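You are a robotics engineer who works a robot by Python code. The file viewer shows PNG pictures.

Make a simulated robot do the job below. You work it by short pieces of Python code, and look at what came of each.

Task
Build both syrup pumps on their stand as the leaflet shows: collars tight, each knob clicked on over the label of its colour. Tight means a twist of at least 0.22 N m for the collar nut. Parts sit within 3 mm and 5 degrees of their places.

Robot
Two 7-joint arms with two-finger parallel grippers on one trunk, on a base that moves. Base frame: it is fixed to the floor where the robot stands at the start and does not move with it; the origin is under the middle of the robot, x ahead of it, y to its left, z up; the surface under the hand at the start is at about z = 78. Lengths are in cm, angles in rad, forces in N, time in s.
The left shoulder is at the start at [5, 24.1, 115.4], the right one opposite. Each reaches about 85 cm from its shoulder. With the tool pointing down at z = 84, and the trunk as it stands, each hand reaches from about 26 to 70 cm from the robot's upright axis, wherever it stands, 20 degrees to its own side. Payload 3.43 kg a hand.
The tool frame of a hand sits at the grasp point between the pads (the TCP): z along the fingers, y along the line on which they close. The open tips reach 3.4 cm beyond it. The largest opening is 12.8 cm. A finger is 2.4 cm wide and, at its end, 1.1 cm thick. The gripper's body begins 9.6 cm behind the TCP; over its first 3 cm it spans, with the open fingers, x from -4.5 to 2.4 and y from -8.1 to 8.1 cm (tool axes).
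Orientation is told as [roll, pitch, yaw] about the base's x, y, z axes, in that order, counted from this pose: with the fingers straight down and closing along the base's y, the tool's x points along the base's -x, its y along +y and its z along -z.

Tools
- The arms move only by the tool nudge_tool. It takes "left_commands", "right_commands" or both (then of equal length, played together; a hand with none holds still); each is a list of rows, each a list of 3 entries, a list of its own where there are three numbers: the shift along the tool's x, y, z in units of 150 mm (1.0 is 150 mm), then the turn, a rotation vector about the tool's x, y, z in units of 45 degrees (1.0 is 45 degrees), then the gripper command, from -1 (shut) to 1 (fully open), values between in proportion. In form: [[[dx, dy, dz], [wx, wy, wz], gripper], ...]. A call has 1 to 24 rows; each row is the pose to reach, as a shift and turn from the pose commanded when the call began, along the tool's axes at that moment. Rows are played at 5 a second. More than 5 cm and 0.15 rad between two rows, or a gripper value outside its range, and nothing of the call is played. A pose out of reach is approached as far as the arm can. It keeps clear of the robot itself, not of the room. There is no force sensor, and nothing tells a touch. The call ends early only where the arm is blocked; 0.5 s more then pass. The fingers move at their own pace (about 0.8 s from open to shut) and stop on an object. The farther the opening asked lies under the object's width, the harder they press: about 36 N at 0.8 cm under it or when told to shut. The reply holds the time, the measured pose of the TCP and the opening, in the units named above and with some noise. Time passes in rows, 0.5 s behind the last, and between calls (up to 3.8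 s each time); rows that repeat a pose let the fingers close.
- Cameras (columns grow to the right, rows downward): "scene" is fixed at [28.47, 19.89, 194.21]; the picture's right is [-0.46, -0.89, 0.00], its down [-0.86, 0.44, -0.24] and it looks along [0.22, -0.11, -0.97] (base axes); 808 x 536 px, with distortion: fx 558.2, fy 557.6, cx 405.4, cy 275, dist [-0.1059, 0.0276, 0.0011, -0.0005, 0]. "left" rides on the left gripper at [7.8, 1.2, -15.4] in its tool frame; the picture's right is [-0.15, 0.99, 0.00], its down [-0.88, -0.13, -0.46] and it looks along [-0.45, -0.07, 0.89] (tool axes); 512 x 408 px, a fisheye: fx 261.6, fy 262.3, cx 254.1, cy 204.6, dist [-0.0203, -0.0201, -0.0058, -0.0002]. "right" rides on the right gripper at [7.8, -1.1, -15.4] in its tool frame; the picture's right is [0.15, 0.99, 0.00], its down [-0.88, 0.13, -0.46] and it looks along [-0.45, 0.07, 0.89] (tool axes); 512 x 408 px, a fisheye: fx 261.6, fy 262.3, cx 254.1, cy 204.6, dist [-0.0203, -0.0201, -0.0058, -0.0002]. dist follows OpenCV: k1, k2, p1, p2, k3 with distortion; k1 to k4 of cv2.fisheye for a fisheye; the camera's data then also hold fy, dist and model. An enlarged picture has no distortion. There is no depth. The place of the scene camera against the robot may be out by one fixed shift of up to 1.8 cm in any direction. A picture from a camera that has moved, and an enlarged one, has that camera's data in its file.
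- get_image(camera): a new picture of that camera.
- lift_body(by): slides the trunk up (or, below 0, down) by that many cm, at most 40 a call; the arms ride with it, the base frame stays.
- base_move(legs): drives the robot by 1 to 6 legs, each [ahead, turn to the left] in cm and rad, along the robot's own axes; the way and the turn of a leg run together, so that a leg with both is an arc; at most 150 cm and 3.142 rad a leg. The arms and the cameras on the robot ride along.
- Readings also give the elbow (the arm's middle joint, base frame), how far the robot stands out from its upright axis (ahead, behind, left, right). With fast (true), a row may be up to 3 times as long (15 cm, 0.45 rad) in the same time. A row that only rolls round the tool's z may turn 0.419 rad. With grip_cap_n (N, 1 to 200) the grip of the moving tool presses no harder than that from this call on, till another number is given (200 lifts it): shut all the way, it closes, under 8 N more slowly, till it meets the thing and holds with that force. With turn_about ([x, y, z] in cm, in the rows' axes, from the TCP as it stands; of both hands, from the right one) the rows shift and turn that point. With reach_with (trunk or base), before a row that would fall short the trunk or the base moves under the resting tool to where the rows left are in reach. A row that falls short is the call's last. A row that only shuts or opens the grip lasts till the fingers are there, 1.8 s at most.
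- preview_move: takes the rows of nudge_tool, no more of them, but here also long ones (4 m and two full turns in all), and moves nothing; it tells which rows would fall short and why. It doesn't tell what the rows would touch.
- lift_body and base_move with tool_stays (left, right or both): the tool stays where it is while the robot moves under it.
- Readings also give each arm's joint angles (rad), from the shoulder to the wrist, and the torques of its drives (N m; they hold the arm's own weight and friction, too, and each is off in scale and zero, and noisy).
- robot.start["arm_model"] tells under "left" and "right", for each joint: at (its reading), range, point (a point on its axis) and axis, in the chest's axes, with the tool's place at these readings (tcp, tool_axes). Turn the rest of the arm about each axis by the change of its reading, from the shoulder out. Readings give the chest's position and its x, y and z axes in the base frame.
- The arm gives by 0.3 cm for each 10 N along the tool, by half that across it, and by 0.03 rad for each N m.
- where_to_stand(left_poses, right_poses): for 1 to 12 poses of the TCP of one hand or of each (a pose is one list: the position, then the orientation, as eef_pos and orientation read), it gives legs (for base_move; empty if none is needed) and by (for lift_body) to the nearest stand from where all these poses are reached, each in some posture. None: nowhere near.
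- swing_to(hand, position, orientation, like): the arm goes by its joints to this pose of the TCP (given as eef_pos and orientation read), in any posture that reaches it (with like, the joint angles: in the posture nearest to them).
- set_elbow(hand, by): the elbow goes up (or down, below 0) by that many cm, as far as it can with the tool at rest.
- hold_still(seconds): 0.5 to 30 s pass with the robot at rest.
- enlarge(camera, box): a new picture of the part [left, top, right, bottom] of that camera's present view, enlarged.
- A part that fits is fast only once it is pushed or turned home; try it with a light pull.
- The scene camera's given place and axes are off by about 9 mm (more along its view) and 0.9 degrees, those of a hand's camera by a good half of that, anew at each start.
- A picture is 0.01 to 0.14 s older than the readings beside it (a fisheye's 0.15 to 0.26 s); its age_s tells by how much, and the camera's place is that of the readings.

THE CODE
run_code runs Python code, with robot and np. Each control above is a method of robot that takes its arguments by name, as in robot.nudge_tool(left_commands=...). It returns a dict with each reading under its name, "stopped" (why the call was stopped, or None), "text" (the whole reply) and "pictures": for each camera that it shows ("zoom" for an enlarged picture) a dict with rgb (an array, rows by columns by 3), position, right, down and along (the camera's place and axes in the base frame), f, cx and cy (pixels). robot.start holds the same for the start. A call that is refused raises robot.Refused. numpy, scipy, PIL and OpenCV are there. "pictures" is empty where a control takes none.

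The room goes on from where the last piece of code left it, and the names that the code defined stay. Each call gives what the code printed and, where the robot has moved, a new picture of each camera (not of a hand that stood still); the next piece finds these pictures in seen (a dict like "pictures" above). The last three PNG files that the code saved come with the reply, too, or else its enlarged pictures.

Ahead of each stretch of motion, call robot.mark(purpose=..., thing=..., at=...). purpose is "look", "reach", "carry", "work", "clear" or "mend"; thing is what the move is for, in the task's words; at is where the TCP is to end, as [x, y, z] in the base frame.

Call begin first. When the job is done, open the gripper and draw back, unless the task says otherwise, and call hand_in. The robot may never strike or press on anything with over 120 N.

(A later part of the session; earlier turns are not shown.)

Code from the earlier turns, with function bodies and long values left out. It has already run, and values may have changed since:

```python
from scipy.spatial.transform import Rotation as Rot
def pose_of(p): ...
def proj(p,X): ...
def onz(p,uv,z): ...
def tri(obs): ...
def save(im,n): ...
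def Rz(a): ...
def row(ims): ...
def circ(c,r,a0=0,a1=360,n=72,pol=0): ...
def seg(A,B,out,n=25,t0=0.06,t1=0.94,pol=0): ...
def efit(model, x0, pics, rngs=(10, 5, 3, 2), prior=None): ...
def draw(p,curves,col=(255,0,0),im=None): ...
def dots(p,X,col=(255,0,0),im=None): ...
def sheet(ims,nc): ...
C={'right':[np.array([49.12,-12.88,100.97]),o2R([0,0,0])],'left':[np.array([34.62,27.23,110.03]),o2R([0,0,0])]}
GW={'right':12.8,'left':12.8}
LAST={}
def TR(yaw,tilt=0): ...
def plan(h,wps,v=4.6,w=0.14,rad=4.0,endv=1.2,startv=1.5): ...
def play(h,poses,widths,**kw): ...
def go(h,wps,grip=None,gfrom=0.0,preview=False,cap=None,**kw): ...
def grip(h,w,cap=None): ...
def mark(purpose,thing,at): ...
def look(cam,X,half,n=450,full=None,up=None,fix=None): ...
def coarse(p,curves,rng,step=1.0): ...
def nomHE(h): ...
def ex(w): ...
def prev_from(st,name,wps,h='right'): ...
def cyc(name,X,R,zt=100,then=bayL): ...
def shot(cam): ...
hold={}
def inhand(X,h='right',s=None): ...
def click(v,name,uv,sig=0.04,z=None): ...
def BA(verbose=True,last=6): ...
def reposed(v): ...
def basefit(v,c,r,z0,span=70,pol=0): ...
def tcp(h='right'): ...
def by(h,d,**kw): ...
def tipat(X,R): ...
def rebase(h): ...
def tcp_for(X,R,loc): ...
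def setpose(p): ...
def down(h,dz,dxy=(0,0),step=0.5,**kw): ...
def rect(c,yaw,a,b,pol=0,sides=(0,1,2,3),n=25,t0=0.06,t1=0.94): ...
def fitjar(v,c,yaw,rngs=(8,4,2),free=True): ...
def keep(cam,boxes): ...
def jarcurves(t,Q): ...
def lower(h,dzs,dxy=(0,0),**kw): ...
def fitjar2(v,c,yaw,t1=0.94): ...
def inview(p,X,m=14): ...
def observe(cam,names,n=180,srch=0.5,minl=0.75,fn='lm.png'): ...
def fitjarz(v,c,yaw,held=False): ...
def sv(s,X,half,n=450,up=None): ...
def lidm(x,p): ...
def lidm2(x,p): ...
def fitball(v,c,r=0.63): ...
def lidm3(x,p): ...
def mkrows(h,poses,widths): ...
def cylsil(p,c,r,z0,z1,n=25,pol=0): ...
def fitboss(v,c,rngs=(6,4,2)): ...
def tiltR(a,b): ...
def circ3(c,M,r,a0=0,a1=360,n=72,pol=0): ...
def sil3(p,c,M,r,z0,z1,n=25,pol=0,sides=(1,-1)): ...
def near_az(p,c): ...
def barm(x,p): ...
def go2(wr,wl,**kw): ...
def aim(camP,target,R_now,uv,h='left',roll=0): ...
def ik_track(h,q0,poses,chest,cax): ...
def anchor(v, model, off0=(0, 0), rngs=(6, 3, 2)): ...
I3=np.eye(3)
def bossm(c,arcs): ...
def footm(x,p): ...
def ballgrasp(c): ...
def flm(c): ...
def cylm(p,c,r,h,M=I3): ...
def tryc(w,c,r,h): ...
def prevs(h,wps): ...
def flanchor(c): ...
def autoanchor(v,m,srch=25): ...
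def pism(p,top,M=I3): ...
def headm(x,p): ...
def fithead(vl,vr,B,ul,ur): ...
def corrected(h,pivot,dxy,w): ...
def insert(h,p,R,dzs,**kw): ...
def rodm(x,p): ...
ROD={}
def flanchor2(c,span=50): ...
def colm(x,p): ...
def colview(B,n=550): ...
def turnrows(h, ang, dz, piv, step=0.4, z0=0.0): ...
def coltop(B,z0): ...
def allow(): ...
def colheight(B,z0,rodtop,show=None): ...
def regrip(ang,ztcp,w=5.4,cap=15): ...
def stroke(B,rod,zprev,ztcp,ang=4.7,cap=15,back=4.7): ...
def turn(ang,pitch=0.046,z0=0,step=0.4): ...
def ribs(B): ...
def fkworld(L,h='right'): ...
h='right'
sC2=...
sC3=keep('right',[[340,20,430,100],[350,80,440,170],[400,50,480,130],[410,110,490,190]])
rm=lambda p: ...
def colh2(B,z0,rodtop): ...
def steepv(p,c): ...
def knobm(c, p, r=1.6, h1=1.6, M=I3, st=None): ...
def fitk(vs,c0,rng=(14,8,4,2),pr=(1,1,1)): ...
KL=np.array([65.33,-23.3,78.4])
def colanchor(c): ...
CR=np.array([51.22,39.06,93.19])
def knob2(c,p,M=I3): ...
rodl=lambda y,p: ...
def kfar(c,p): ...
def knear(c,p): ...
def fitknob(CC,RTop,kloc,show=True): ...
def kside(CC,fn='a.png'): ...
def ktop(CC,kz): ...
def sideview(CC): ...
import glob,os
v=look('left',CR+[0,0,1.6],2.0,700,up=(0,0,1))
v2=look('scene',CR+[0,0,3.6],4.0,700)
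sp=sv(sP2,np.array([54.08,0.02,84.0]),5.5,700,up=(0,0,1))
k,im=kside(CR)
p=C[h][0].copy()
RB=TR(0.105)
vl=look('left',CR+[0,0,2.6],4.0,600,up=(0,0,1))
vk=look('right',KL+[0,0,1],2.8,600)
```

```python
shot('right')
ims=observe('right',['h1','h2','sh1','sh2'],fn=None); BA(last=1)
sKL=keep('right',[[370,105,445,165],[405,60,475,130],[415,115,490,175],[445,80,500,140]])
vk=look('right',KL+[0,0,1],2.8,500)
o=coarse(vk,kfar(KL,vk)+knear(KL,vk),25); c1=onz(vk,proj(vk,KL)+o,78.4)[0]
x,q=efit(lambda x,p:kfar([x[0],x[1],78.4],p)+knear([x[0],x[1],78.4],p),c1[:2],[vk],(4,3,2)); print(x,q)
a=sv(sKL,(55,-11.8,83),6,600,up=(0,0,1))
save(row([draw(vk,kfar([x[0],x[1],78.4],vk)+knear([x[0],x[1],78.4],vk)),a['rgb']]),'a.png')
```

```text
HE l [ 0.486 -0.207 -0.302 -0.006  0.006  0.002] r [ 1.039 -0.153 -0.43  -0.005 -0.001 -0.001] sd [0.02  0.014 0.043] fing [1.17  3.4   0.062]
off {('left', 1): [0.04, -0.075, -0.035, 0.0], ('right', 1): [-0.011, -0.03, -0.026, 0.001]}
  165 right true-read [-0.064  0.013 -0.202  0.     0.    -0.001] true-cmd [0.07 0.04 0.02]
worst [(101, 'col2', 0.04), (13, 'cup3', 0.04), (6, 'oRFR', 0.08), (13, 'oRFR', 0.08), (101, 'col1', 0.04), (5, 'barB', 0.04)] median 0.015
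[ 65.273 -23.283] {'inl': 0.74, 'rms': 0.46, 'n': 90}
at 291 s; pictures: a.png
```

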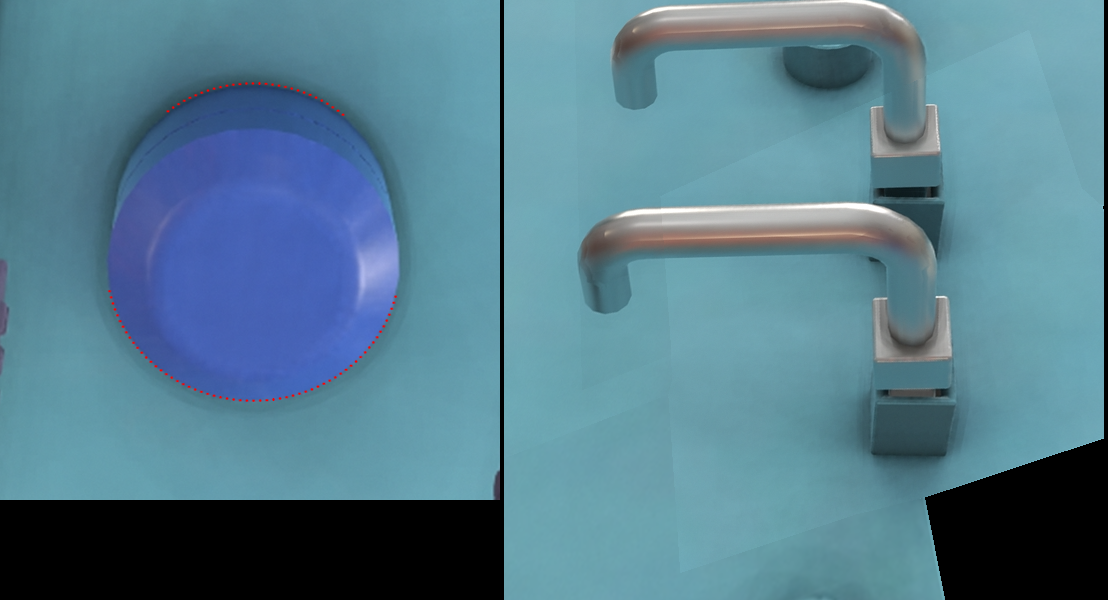

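```python
KL=np.array([65.29,-23.29,78.4])
go(h,[(KL+[-0.03,-0.02,3.97],RB)],grip=4.1,endv=0.7)
grip(h,0,cap=36)
shot('right')
ims=observe('right',['h1','h2','sh1','sh2'],fn=None); BA(last=1)
sKL2=keep('right',[[380,95,460,165],[415,40,495,120],[425,105,505,175],[455,70,511,140]])
vk=look('right',KL+[0,0,1],2.8,500)
o=coarse(vk,kfar(KL,vk)+knear(KL,vk),25); c1=onz(vk,proj(vk,KL)+o,78.4)[0]
x,q=efit(lambda x,p:kfar([x[0],x[1],78.4],p)+knear([x[0],x[1],78.4],p),c1[:2],[vk],(4,3,2)); print(x,q)
hold['kb']=inhand([x[0],x[1],78.4]); print(hold['kb'])
save(draw(vk,kfar([x[0],x[1],78.4],vk)+knear([x[0],x[1],78.4],vk)),'a.png')
```

```text
t 291.8 right [ 65.4  -23.31  82.41] err [0.14 0.   0.04] [ 0.    -0.001  0.003] w 4.07 stop None 
  q [1.482, 1.461, -1.827, 1.089, 1.728, -1.262, -0.159] tau [5.78, 1.18, 6.5, -0.17, -0.03, 0.11, 0.05] elb [36.64, -19.7, 115.12] chest z 115.88
t 292.5 right [ 65.3  -23.39  82.38] err [ 0.04 -0.08  0.01] [ 0.    -0.001  0.003] w 3.02 stop None 
  q [1.48, 1.463, -1.827, 1.087, 1.728, -1.262, -0.162] tau [6.04, 1.69, 6.72, -0.11, -0.14, -0.02, 0.03] elb [36.64, -19.7, 115.12] chest z 115.88
HE l [ 0.487 -0.207 -0.302 -0.006  0.006  0.002] r [ 1.038 -0.152 -0.43  -0.005 -0.001 -0.001] sd [0.02  0.014 0.043] fing [1.17  3.4   0.062]
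off {('left', 1): [0.041, -0.074, -0.034, 0.0], ('right', 1): [-0.011, -0.031, -0.025, 0.001]}
  166 right true-read [ 0.006  0.079 -0.022  0.     0.    -0.   ] true-cmd [ 0.05 -0.   -0.01]
worst [(101, 'col2', 0.04), (13, 'cup3', 0.04), (6, 'oRFR', 0.08), (101, 'col1', 0.04), (13, 'oRFR', 0.08), (5, 'barB', 0.04)] median 0.015
[ 65.313 -23.316] {'inl': 0.81, 'rms': 0.41, 'n': 90}
[-0.003 -0.006  3.958]
at 293 s; pictures: scene, right, a.png
```

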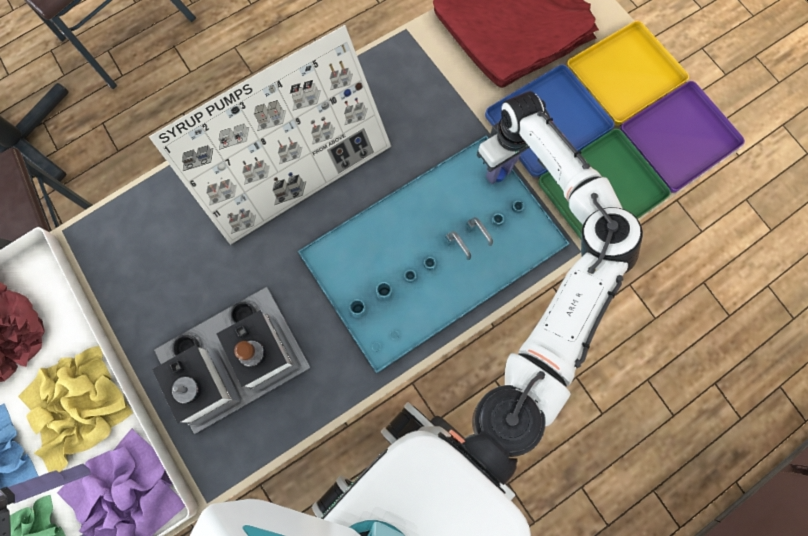

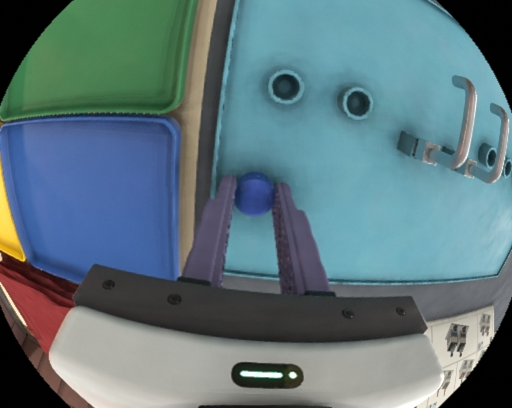

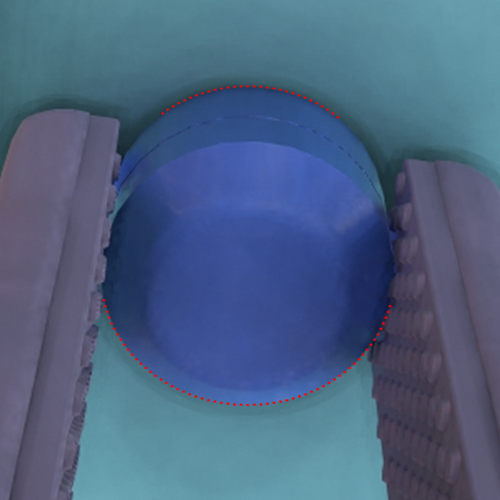

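```python
def goslow(h,wps,tail=(0.5,0.2,0.05,0.0),**kw):
    # like go, but the last waypoint is eased into from above
    p,R=wps[-1]; p=np.array(p,float); R=C[h][1] if R is None else R
    grip_=kw.pop('grip',None); gfrom=kw.pop('gfrom',0)
    poses=plan(h,wps[:-1]+[(p+[0,0,tail[0]+0.6],R)],**kw)+[(p+[0,0,d],R,99) for d in tail]
    return play(h,poses,[GW[h] if grip_ is None or x<gfrom else grip_ for _,_,x in poses])
RL=ROD['L'][:3].copy(); RBp=TR(0.55); CL=np.array([50.63,52.70,93.18])
tgt=tcp_for(RL+[0.03,0.01,0.8],RBp,hold['kb']); p=C[h][0].copy()
wps=[(p+[0,0,10],None),((60,10,104),TR(0.3)),((54,42,105.5),TR(0.5)),(tgt+[0,0,3.3],RBp),(tgt,RBp)]
print(tgt,prevs(h,wps))
mark('carry','blue knob',tgt-[0,0,1.8])
goslow(h,wps,rad=4.0)
xk,rt=fitknob(CL,RL,hold['kb'])
```

```text
[ 50.688  52.748 101.978] every row is in reach
t 297.6 right [ 50.56  52.71 101.95] err [-0.13 -0.04 -0.23] [-0.001 -0.002  0.002] w 3.02 stop None 
  q [1.812, -0.136, -1.599, 1.045, 1.806, -1.641, 0.977] tau [13.11, 2.04, 6.53, -0.47, -0.15, 0.1, 0.08] elb [47.22, 22.93, 123.14] chest z 115.88
t 298.3 right [ 50.6   52.77 101.79] err [-0.09  0.02 -0.19] [-0.001 -0.002  0.002] w 3.02 stop None 
  q [1.81, -0.136, -1.6, 1.049, 1.805, -1.637, 0.979] tau [13.08, 1.84, 6.37, -0.56, -0.15, 0.08, 0.08] elb [47.24, 23.06, 123.17] chest z 115.89
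anch l (array([-1.3, -3.5]), 0.83)
anch r (array([-23.4,  -2.9]), 0.9)
coarse [50.529 52.922 98.009] [0.026, 0.026]
knob [50.532 52.901 98.063] {'inl': 0.53, 'rms': 0.35, 'n': 145} exp [50.693 52.744 98.02 ]
rod top [50.657 52.73  97.286] [ 0.008 -0.001  0.066] {'inl': 0.95, 'rms': 0.45, 'n': 59}
at 298 s; pictures: scene, right, a.png
```

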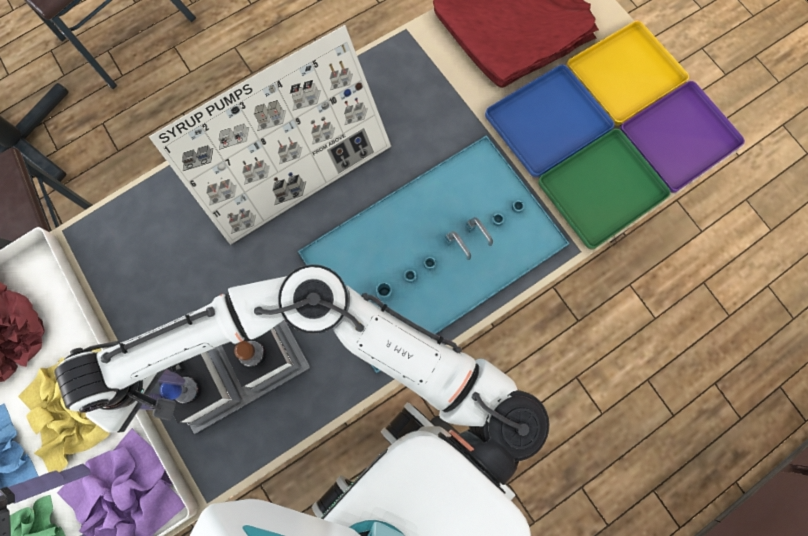

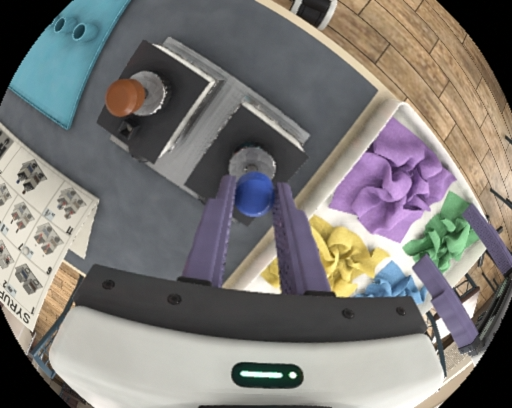

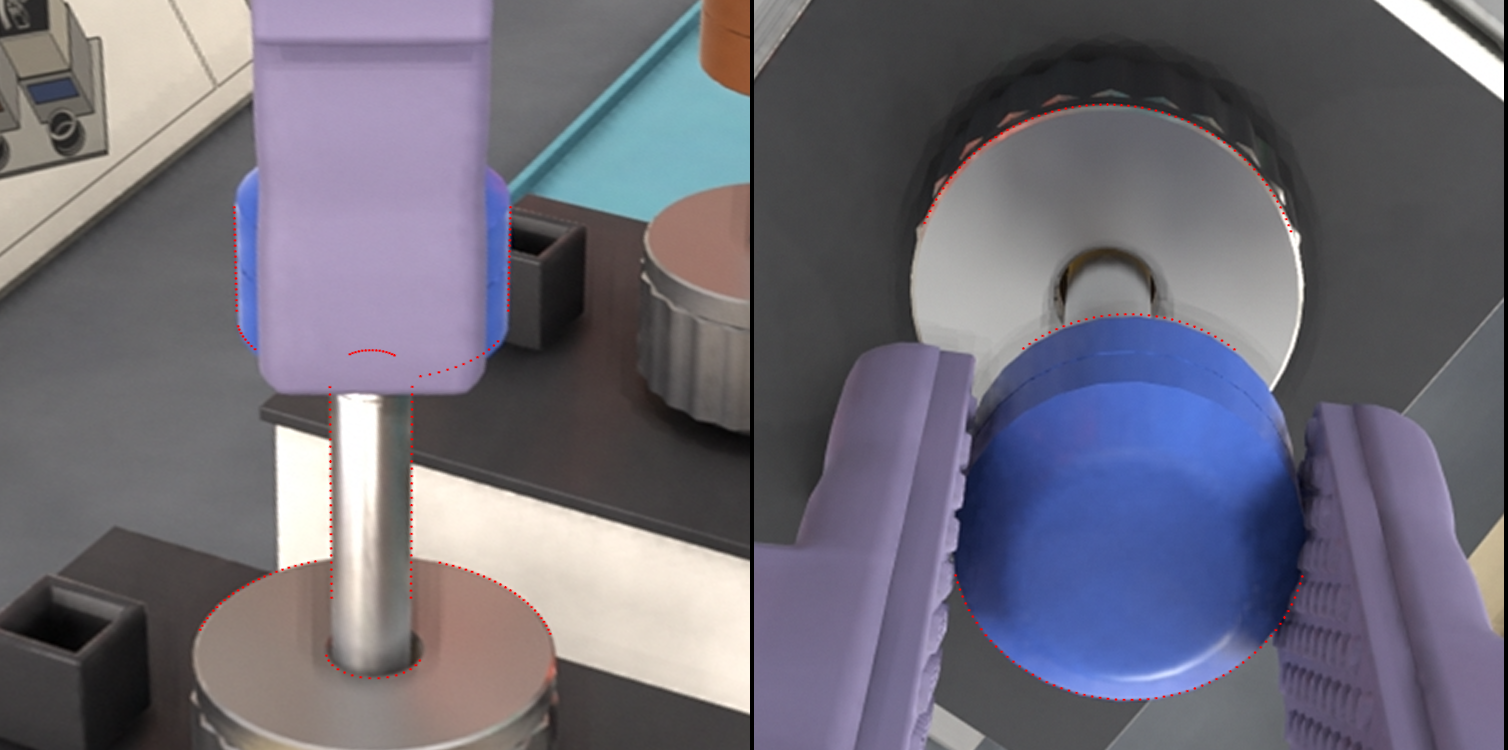

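```python
shot('scene'); vs_=look('scene',CL+[0,0,3],4.0,750,up=(0,0,1))
a=near_az(vs_,CL)
ms=lambda p:[circ(CL,2.28,a-100,a+100,70)]
print(autoanchor(vs_,ms,20))
mk=lambda x,p:[circ((x[0],x[1],98.05+1.65),1.6,a-60,a+60,30),circ((x[0],x[1],98.05),1.6,a-60,a+60,30)]
o=coarse(vs_,mk([50.6,52.8],vs_),25); c1=onz(vs_,proj(vs_,[50.6,52.8,98.05])+o,98.05)[0]
x,q=efit(mk,c1[:2],[vs_],(5,3,2)); print(x,q)
shot('right'); vr=look('right',CL+[0,0,2.5],4,750); mr=lambda p:[circ(CL,2.28,near_az(p,CL)-100,near_az(p,CL)+100,90)]
print(autoanchor(vr,mr))
save(row([draw(vs_,mk(x,vs_)+ms(vs_)),draw(vr,mr(vr)+sil3(vr,RL,I3,0.495,-4,0,30)+[circ(np.array([RL[0],RL[1],98.05+1.65]),1.6)])]),'a.png')
```

```text
(array([18.1, 10.3]), 0.74)
[50.499 52.94 ] {'inl': 0.89, 'rms': 0.31, 'n': 56}
(array([-23.5,  -2. ]), 0.78)
at 298 s; pictures: a.png
```

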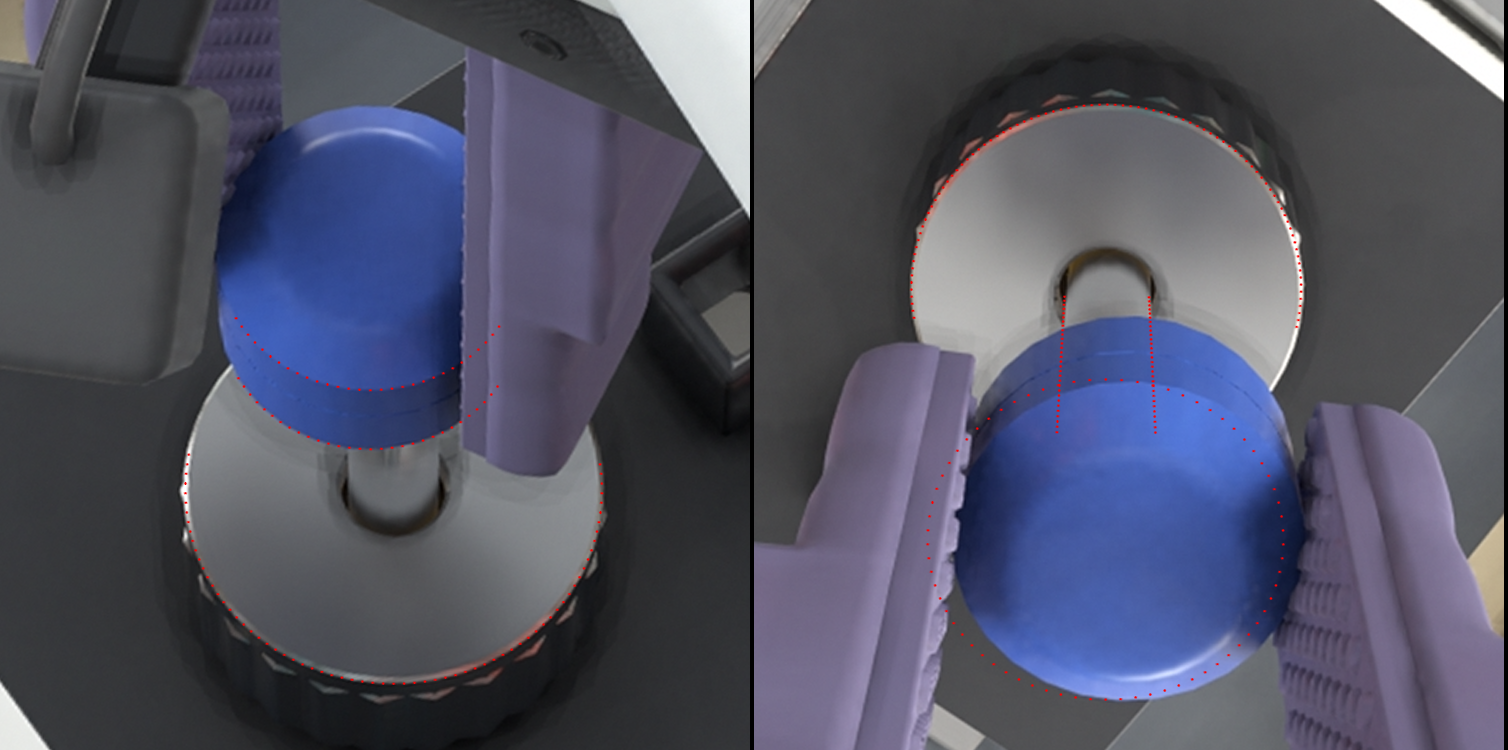

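```python
mark('work','blue knob',C[h][0]+[0.13,-0.19,-1.8])
lower(h,[0.15,0.45,0.75,1.0,1.2,1.3],dxy=(0.125,-0.19))
KOFF=np.array([-0.15,0.17,0.0])
k,im=kside(CL); save(im,'a.png'); print('cmd knob z',(C[h][0]+C[h][1]@hold['kb'])[2])
```

```text
t 299.7 right [ 50.82  52.53 100.52] err [ 0.01 -0.03 -0.16] [-0.001 -0.002  0.002] w 3.02 stop None 
  q [1.787, -0.124, -1.611, 1.072, 1.787, -1.618, 0.986] tau [13.19, 1.84, 6.63, -0.57, -0.14, 0.1, 0.08] elb [47.89, 22.72, 122.33] chest z 115.89
knob bottom [50.657 52.717 96.824] vs expected [0.013 0.104] {'inl': 0.58, 'rms': 0.32, 'n': 53} (array([-2.1, -3.3]), 0.8)
cmd knob z 96.7196715868626
at 300 s; pictures: scene, right, a.png
```

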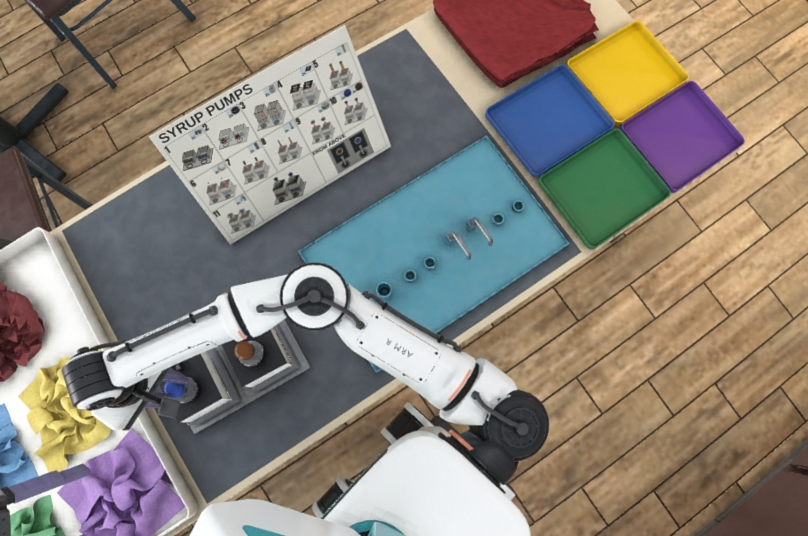

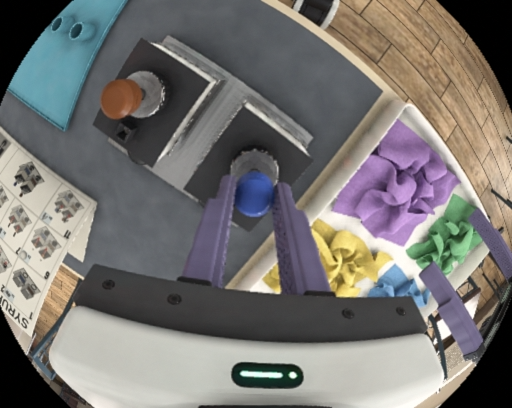

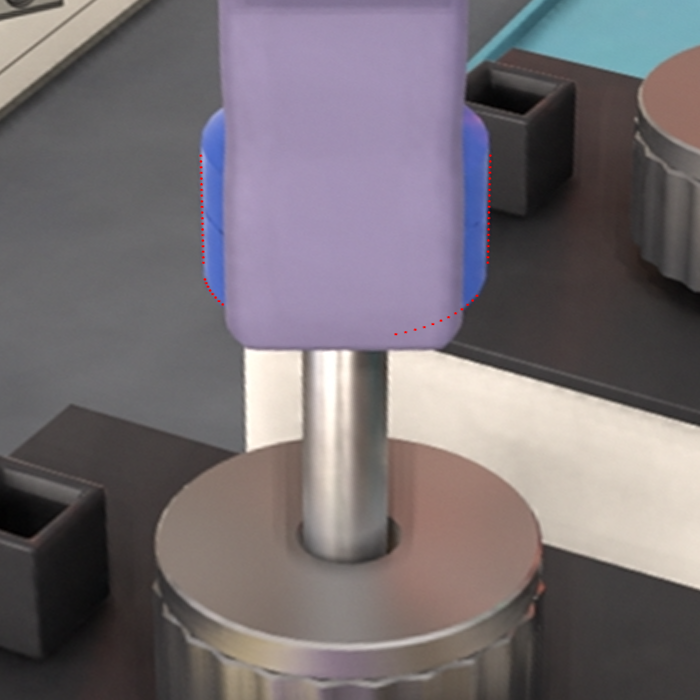

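```python
lower(h,[0.35,0.7,1.0,1.25,1.4])
KOFF=np.array([-0.15,0.17,0.9])
k,im=kside(CL); save(im,'a.png'); print('cmd knob z',(C[h][0]+C[h][1]@hold['kb'])[2])
```

```text
t 300.9 right [ 50.63  52.63 100.15] err [-0.18  0.07  0.87] [ 0.003 -0.006  0.002] w 3.02 stop None 
  q [1.775, -0.122, -1.613, 1.079, 1.775, -1.607, 0.99] tau [5.08, 0.71, -0.18, 0.31, -0.16, 0.15, 0.01] elb [47.93, 22.52, 121.69] chest z 115.85
knob bottom [50.658 52.718 96.179] vs expected [ 0.012 -0.041] {'inl': 0.74, 'rms': 0.5, 'n': 53} (array([-9.1, -2.9]), 0.85)
cmd knob z 95.3196715868626
at 301 s; pictures: scene, right, a.png
```

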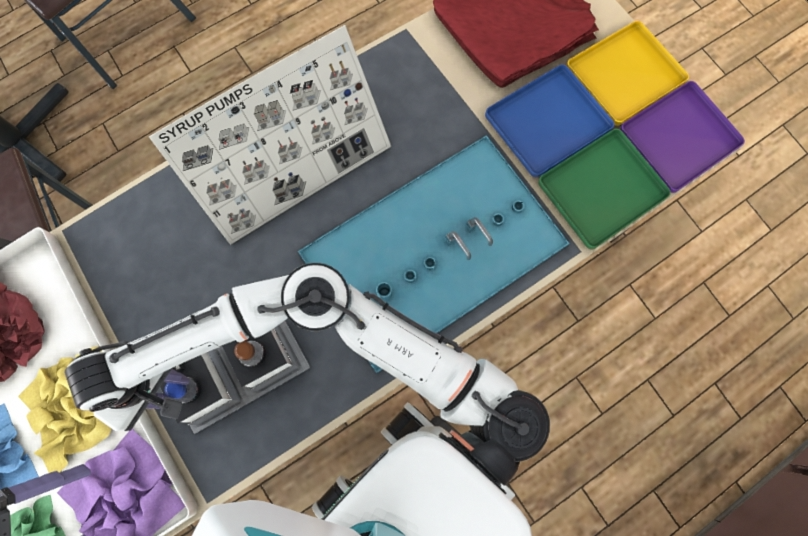

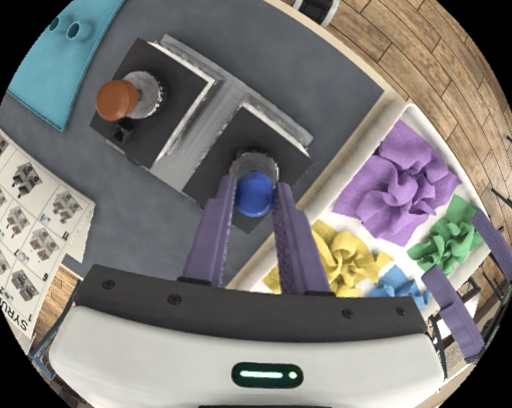

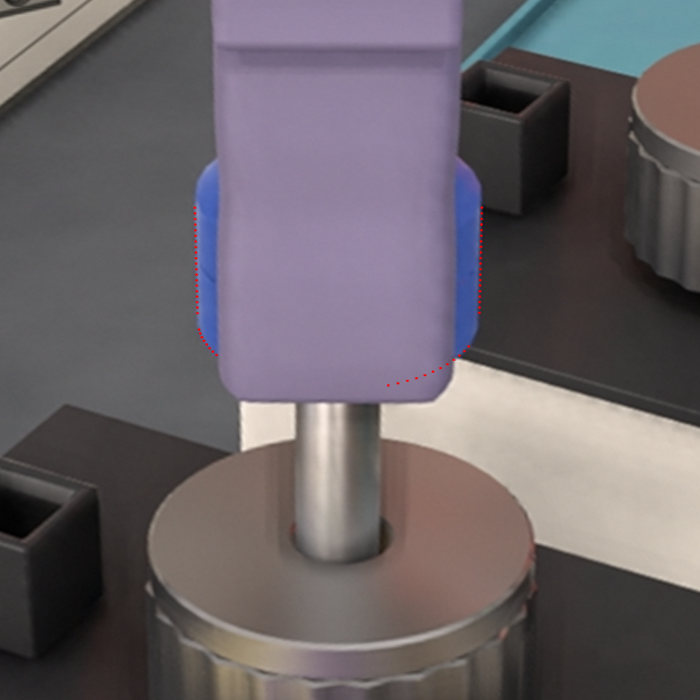

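```python
lower(h,[-0.7,-1.4,-2.0,-2.5,-2.8,-2.9])
KOFF=np.array([-0.15,0.17,0.0])
shot('left'); vl=look('left',CL+[0,0,3.4],4.0,700,up=(0,0,1)); autoanchor(vl,colanchor(CL))
save(draw(vl,[circ(RL,0.37),circ(RL-[0,0,0.15],0.495)]),'a.png'); print('cmd knob z',(C[h][0]+C[h][1]@hold['kb'])[2])
```

```text
t 302.3 right [ 50.94  52.39 102.04] err [ 0.13 -0.17 -0.14] [-0.003 -0.002  0.003] w 3.02 stop None 
  q [1.826, -0.127, -1.611, 1.052, 1.824, -1.635, 0.974] tau [13.29, 1.36, 7.1, -1.32, -0.04, -0.05, 0.04] elb [47.68, 22.76, 123.28] chest z 115.59
cmd knob z 98.2196715868626
at 302 s; pictures: scene, right, a.png
```

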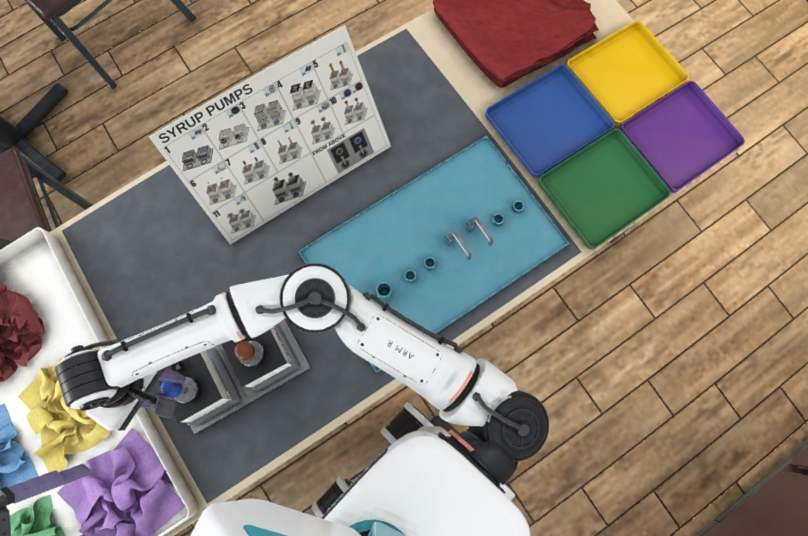

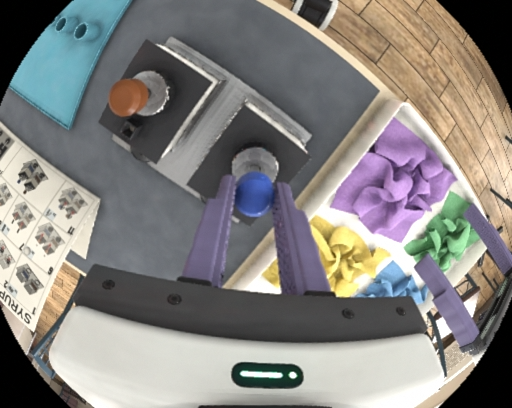

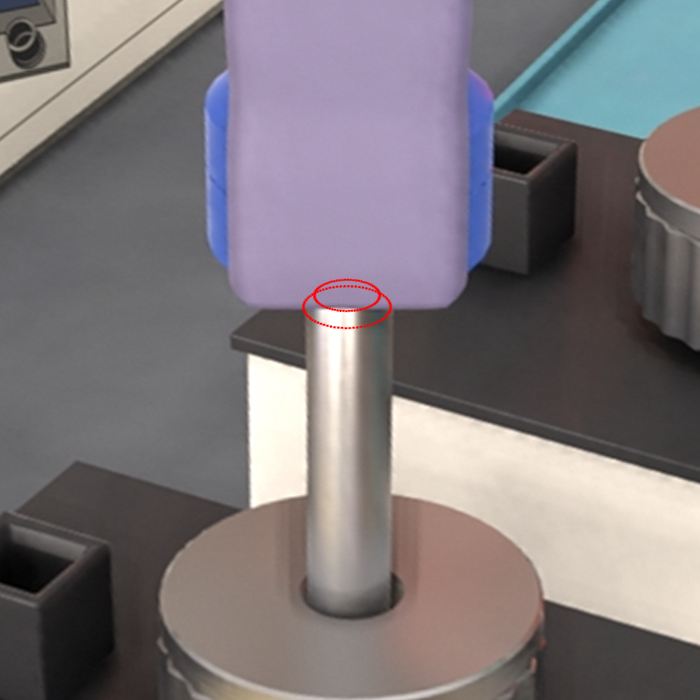

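```python
v=look('left',RL-[0,0,0.4],1.3,500,up=(0,0,1))
S1=np.array([57,-5.7,81.0]); S2=np.array([57.5,-11.5,81.0])
ims=[v['rgb']]
save(v['rgb'],'b.png')
ims=[]
for s in [sC2,sC3,sKL,sKL2]:
    for S in (S1,S2): ims.append(dots(sv(s,S,2.8,450,up=(0,0,1)),[S]))
save(sheet(ims[0::2]+ims[1::2],4),'a.png')
```

```text
at 302 s; pictures: b.png, a.png
```

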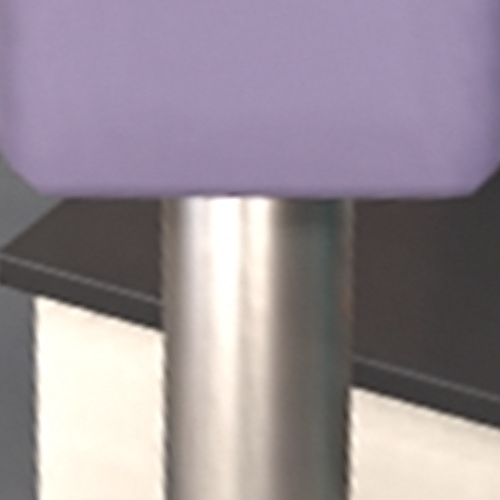

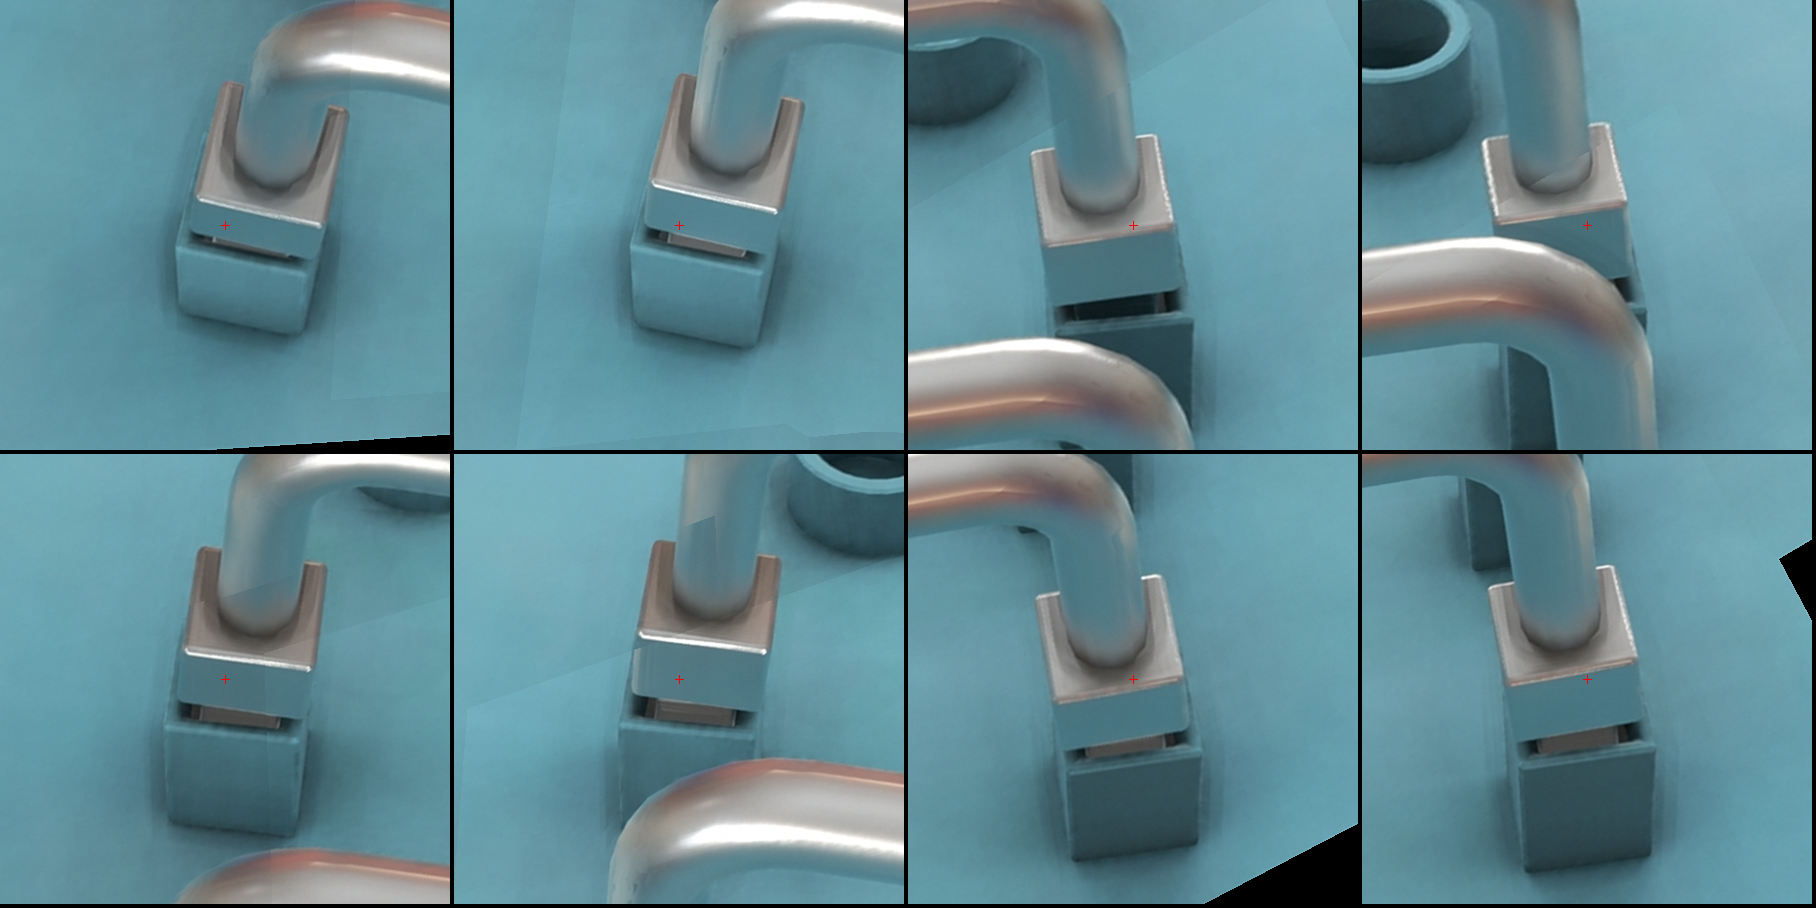

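```python
V1=[sv(s,S1,2.8,450,up=(0,0,1)) for s in [sC2,sC3,sKL,sKL2]]; V2=[sv(s,S2,2.8,450,up=(0,0,1)) for s in [sC2,sC3,sKL,sKL2]]
c1={'++':[(0,(195,195)),(1,(197,180)),(2,(248,136))],'-+':[(0,(328,225)),(1,(324,212)),(2,(123,152))],'+-':[(0,(226,82)),(1,(224,73)),(2,(266,228))],'--':[(0,(349,109)),(1,(350,100)),(2,(133,245))]}
c2={'++':[(0,(185,196)),(1,(184,178)),(2,(254,121)),(3,(251,112))],'-+':[(0,(312,216)),(1,(313,199)),(2,(127,141)),(3,(127,131))],'+-':[(0,(199,93)),(1,(200,86)),(2,(275,225)),(3,(276,207))],'--':[(0,(327,110)),(1,(327,103)),(2,(144,247)),(3,(144,231))]}
SP={}
for nm,V,cc in (('S1',V1,c1),('S2',V2,c2)):
    Ks={k:tri([(V[i],uv) for i,uv in o]) for k,o in cc.items()}
    for k in Ks: print(nm,k,Ks[k][0].round(2),Ks[k][1])
    X=np.array([Ks[k][0] for k in Ks]); ax=(X[0]+X[2]-X[1]-X[3])/2; ay=(X[0]+X[1]-X[2]-X[3])/2
    SP[nm]=X.mean(0); print(X.mean(0),ax,ay,np.arctan2(ax[1],ax[0]),np.arctan2(-ay[0],ay[1]))
ims=[sv(s,SP[n]+[-3,0,1.5],5.5,600,up=(0,0,1)) for n in SP for s in (sC2,sC3,sKL)]
save(sheet([v['rgb'] for v in ims],3),'a.png'); VT=ims
```

```text
S1 ++ [57.28 -5.46 82.34] [0.026, 0.026, 0.003]
S1 -+ [55.74 -5.62 82.23] [0.046, 0.018, 0.028]
S1 +- [57.44 -6.97 82.34] [0.036, 0.021, 0.021]
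S1 -- [55.91 -7.15 82.26] [0.021, 0.02, 0.004]
[56.593 -6.301 82.293] [1.536 0.163 0.095] [-0.166  1.519 -0.014] 0.10598411517833496 0.10915080786748502
S2 ++ [ 57.86 -10.91  82.39] [0.022, 0.015, 0.025, 0.014]
S2 -+ [ 56.34 -11.05  82.29] [0.012, 0.01, 0.017, 0.017]
S2 +- [ 58.04 -12.42  82.4 ] [0.017, 0.015, 0.01, 0.007]
S2 -- [ 56.49 -12.6   82.3 ] [0.017, 0.017, 0.008, 0.013]
[ 57.182 -11.744  82.345] [1.529 0.153 0.105] [-0.166  1.527 -0.009] 0.09994592359174084 0.10811555004475305
at 302 s; pictures: a.png
```

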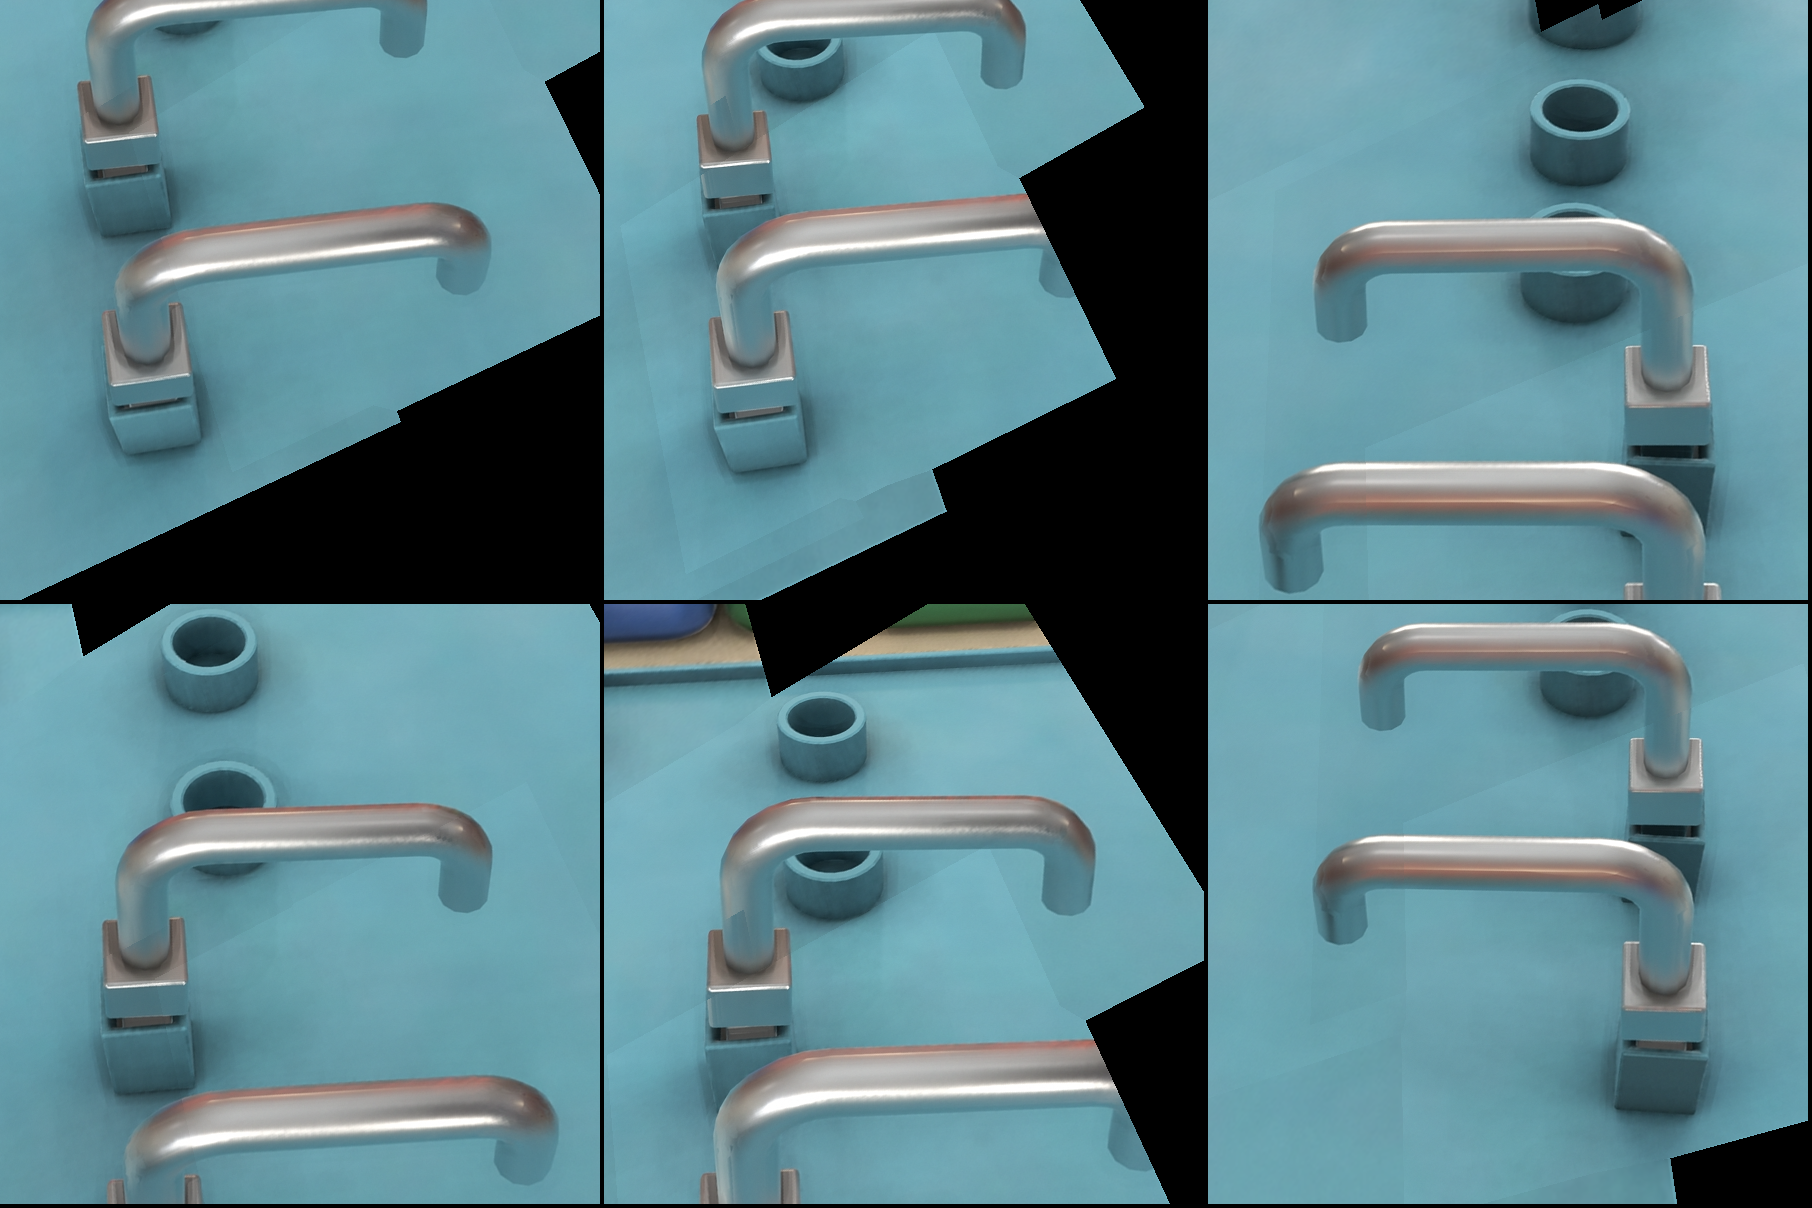

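```python
def spF(x): return np.array(x[:3]),Rz(x[3])@Rot.from_euler('y',x[4]).as_matrix()@Rot.from_euler('x',x[5]).as_matrix()
def tube(p,A,B,r,n=20):
    d=B-A; L=np.linalg.norm(d); z=d/L; x=np.cross(z,[0.3,0.5,0.8]); x/=np.linalg.norm(x); M=np.c_[x,np.cross(z,x),z]
    return sil3(p,A,M,r,0,L,n)
def spoutm(x,G,p,parts='thrnb'):
    # G: tube height, reach, tube r, half block, block thickness
    o,M=spF(x); W=lambda *a:o+M@np.array(a,float); Hh,Lx,r,b,tb=G[:5]; out=[]
    sy=p.setdefault('sy',np.sign(((pose_of(p)[0]-o)@M)[1]))
    if 't' in parts:
        out+=[seg(W(b,-b,0),W(b,b,0),M[:,0],12,0.1,0.9),seg(W(-b,-b,0),W(-b,b,0),-M[:,0],12,0.1,0.9)]
    if 'b' in parts: out+=[seg(W(-b,sy*b,-tb),W(b,sy*b,-tb),sy*M[:,1],12,0.1,0.9),seg(W(-b,sy*(b-0.03),-0.03),W(b,sy*(b-0.03),-0.03),sy*M[:,1],12,0.1,0.9)]
    if 'h' in parts: out+=tube(p,W(1.4,0,Hh),W(Lx-1.2,0,Hh),r,30)
    if 'r' in parts: out+=tube(p,W(0,0,0.2),W(0,0,Hh-1.4),r,10)
    if 'n' in parts: out+=tube(p,W(Lx,0,Hh-1.9),W(Lx,0,Hh-1.1),r,8)
    return out
# rough tube geometry by triangulation
for nm,i0,px in (('S1',0,[(0,(300,246)),(2,(300,246))]),):
    pass
n1=tri([(VT[0],(462,277)),(VT[2],(133,326))]); n2=tri([(VT[3],(464,292)),(VT[4],(463,297)),(VT[5],(134,325))]); print(n1,n2)
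x2=[*SP['S2'],np.pi+0.105,0.065,0]; o,M=spF(x2); print((n2[0]-o)@M)
x1=[*SP['S1'],np.pi+0.105,0.065,0]; o,M=spF(x1); print((n1[0]-o)@M)
G=[3.6,6.0,0.475,0.8,0.9]
save(sheet([draw(v,spoutm(x1 if i<3 else x2,G,v)) for i,v in enumerate(VT)],3),'a.png')
```

```text
(array([50.502, -6.876, 83.189]), [0.04, 0.04]) (array([ 51.097, -12.43 ,  83.226]), [0.035, 0.041, 0.061])
[6.054 0.045 1.277]
[ 6.046 -0.067  1.292]
at 302 s; pictures: a.png
```

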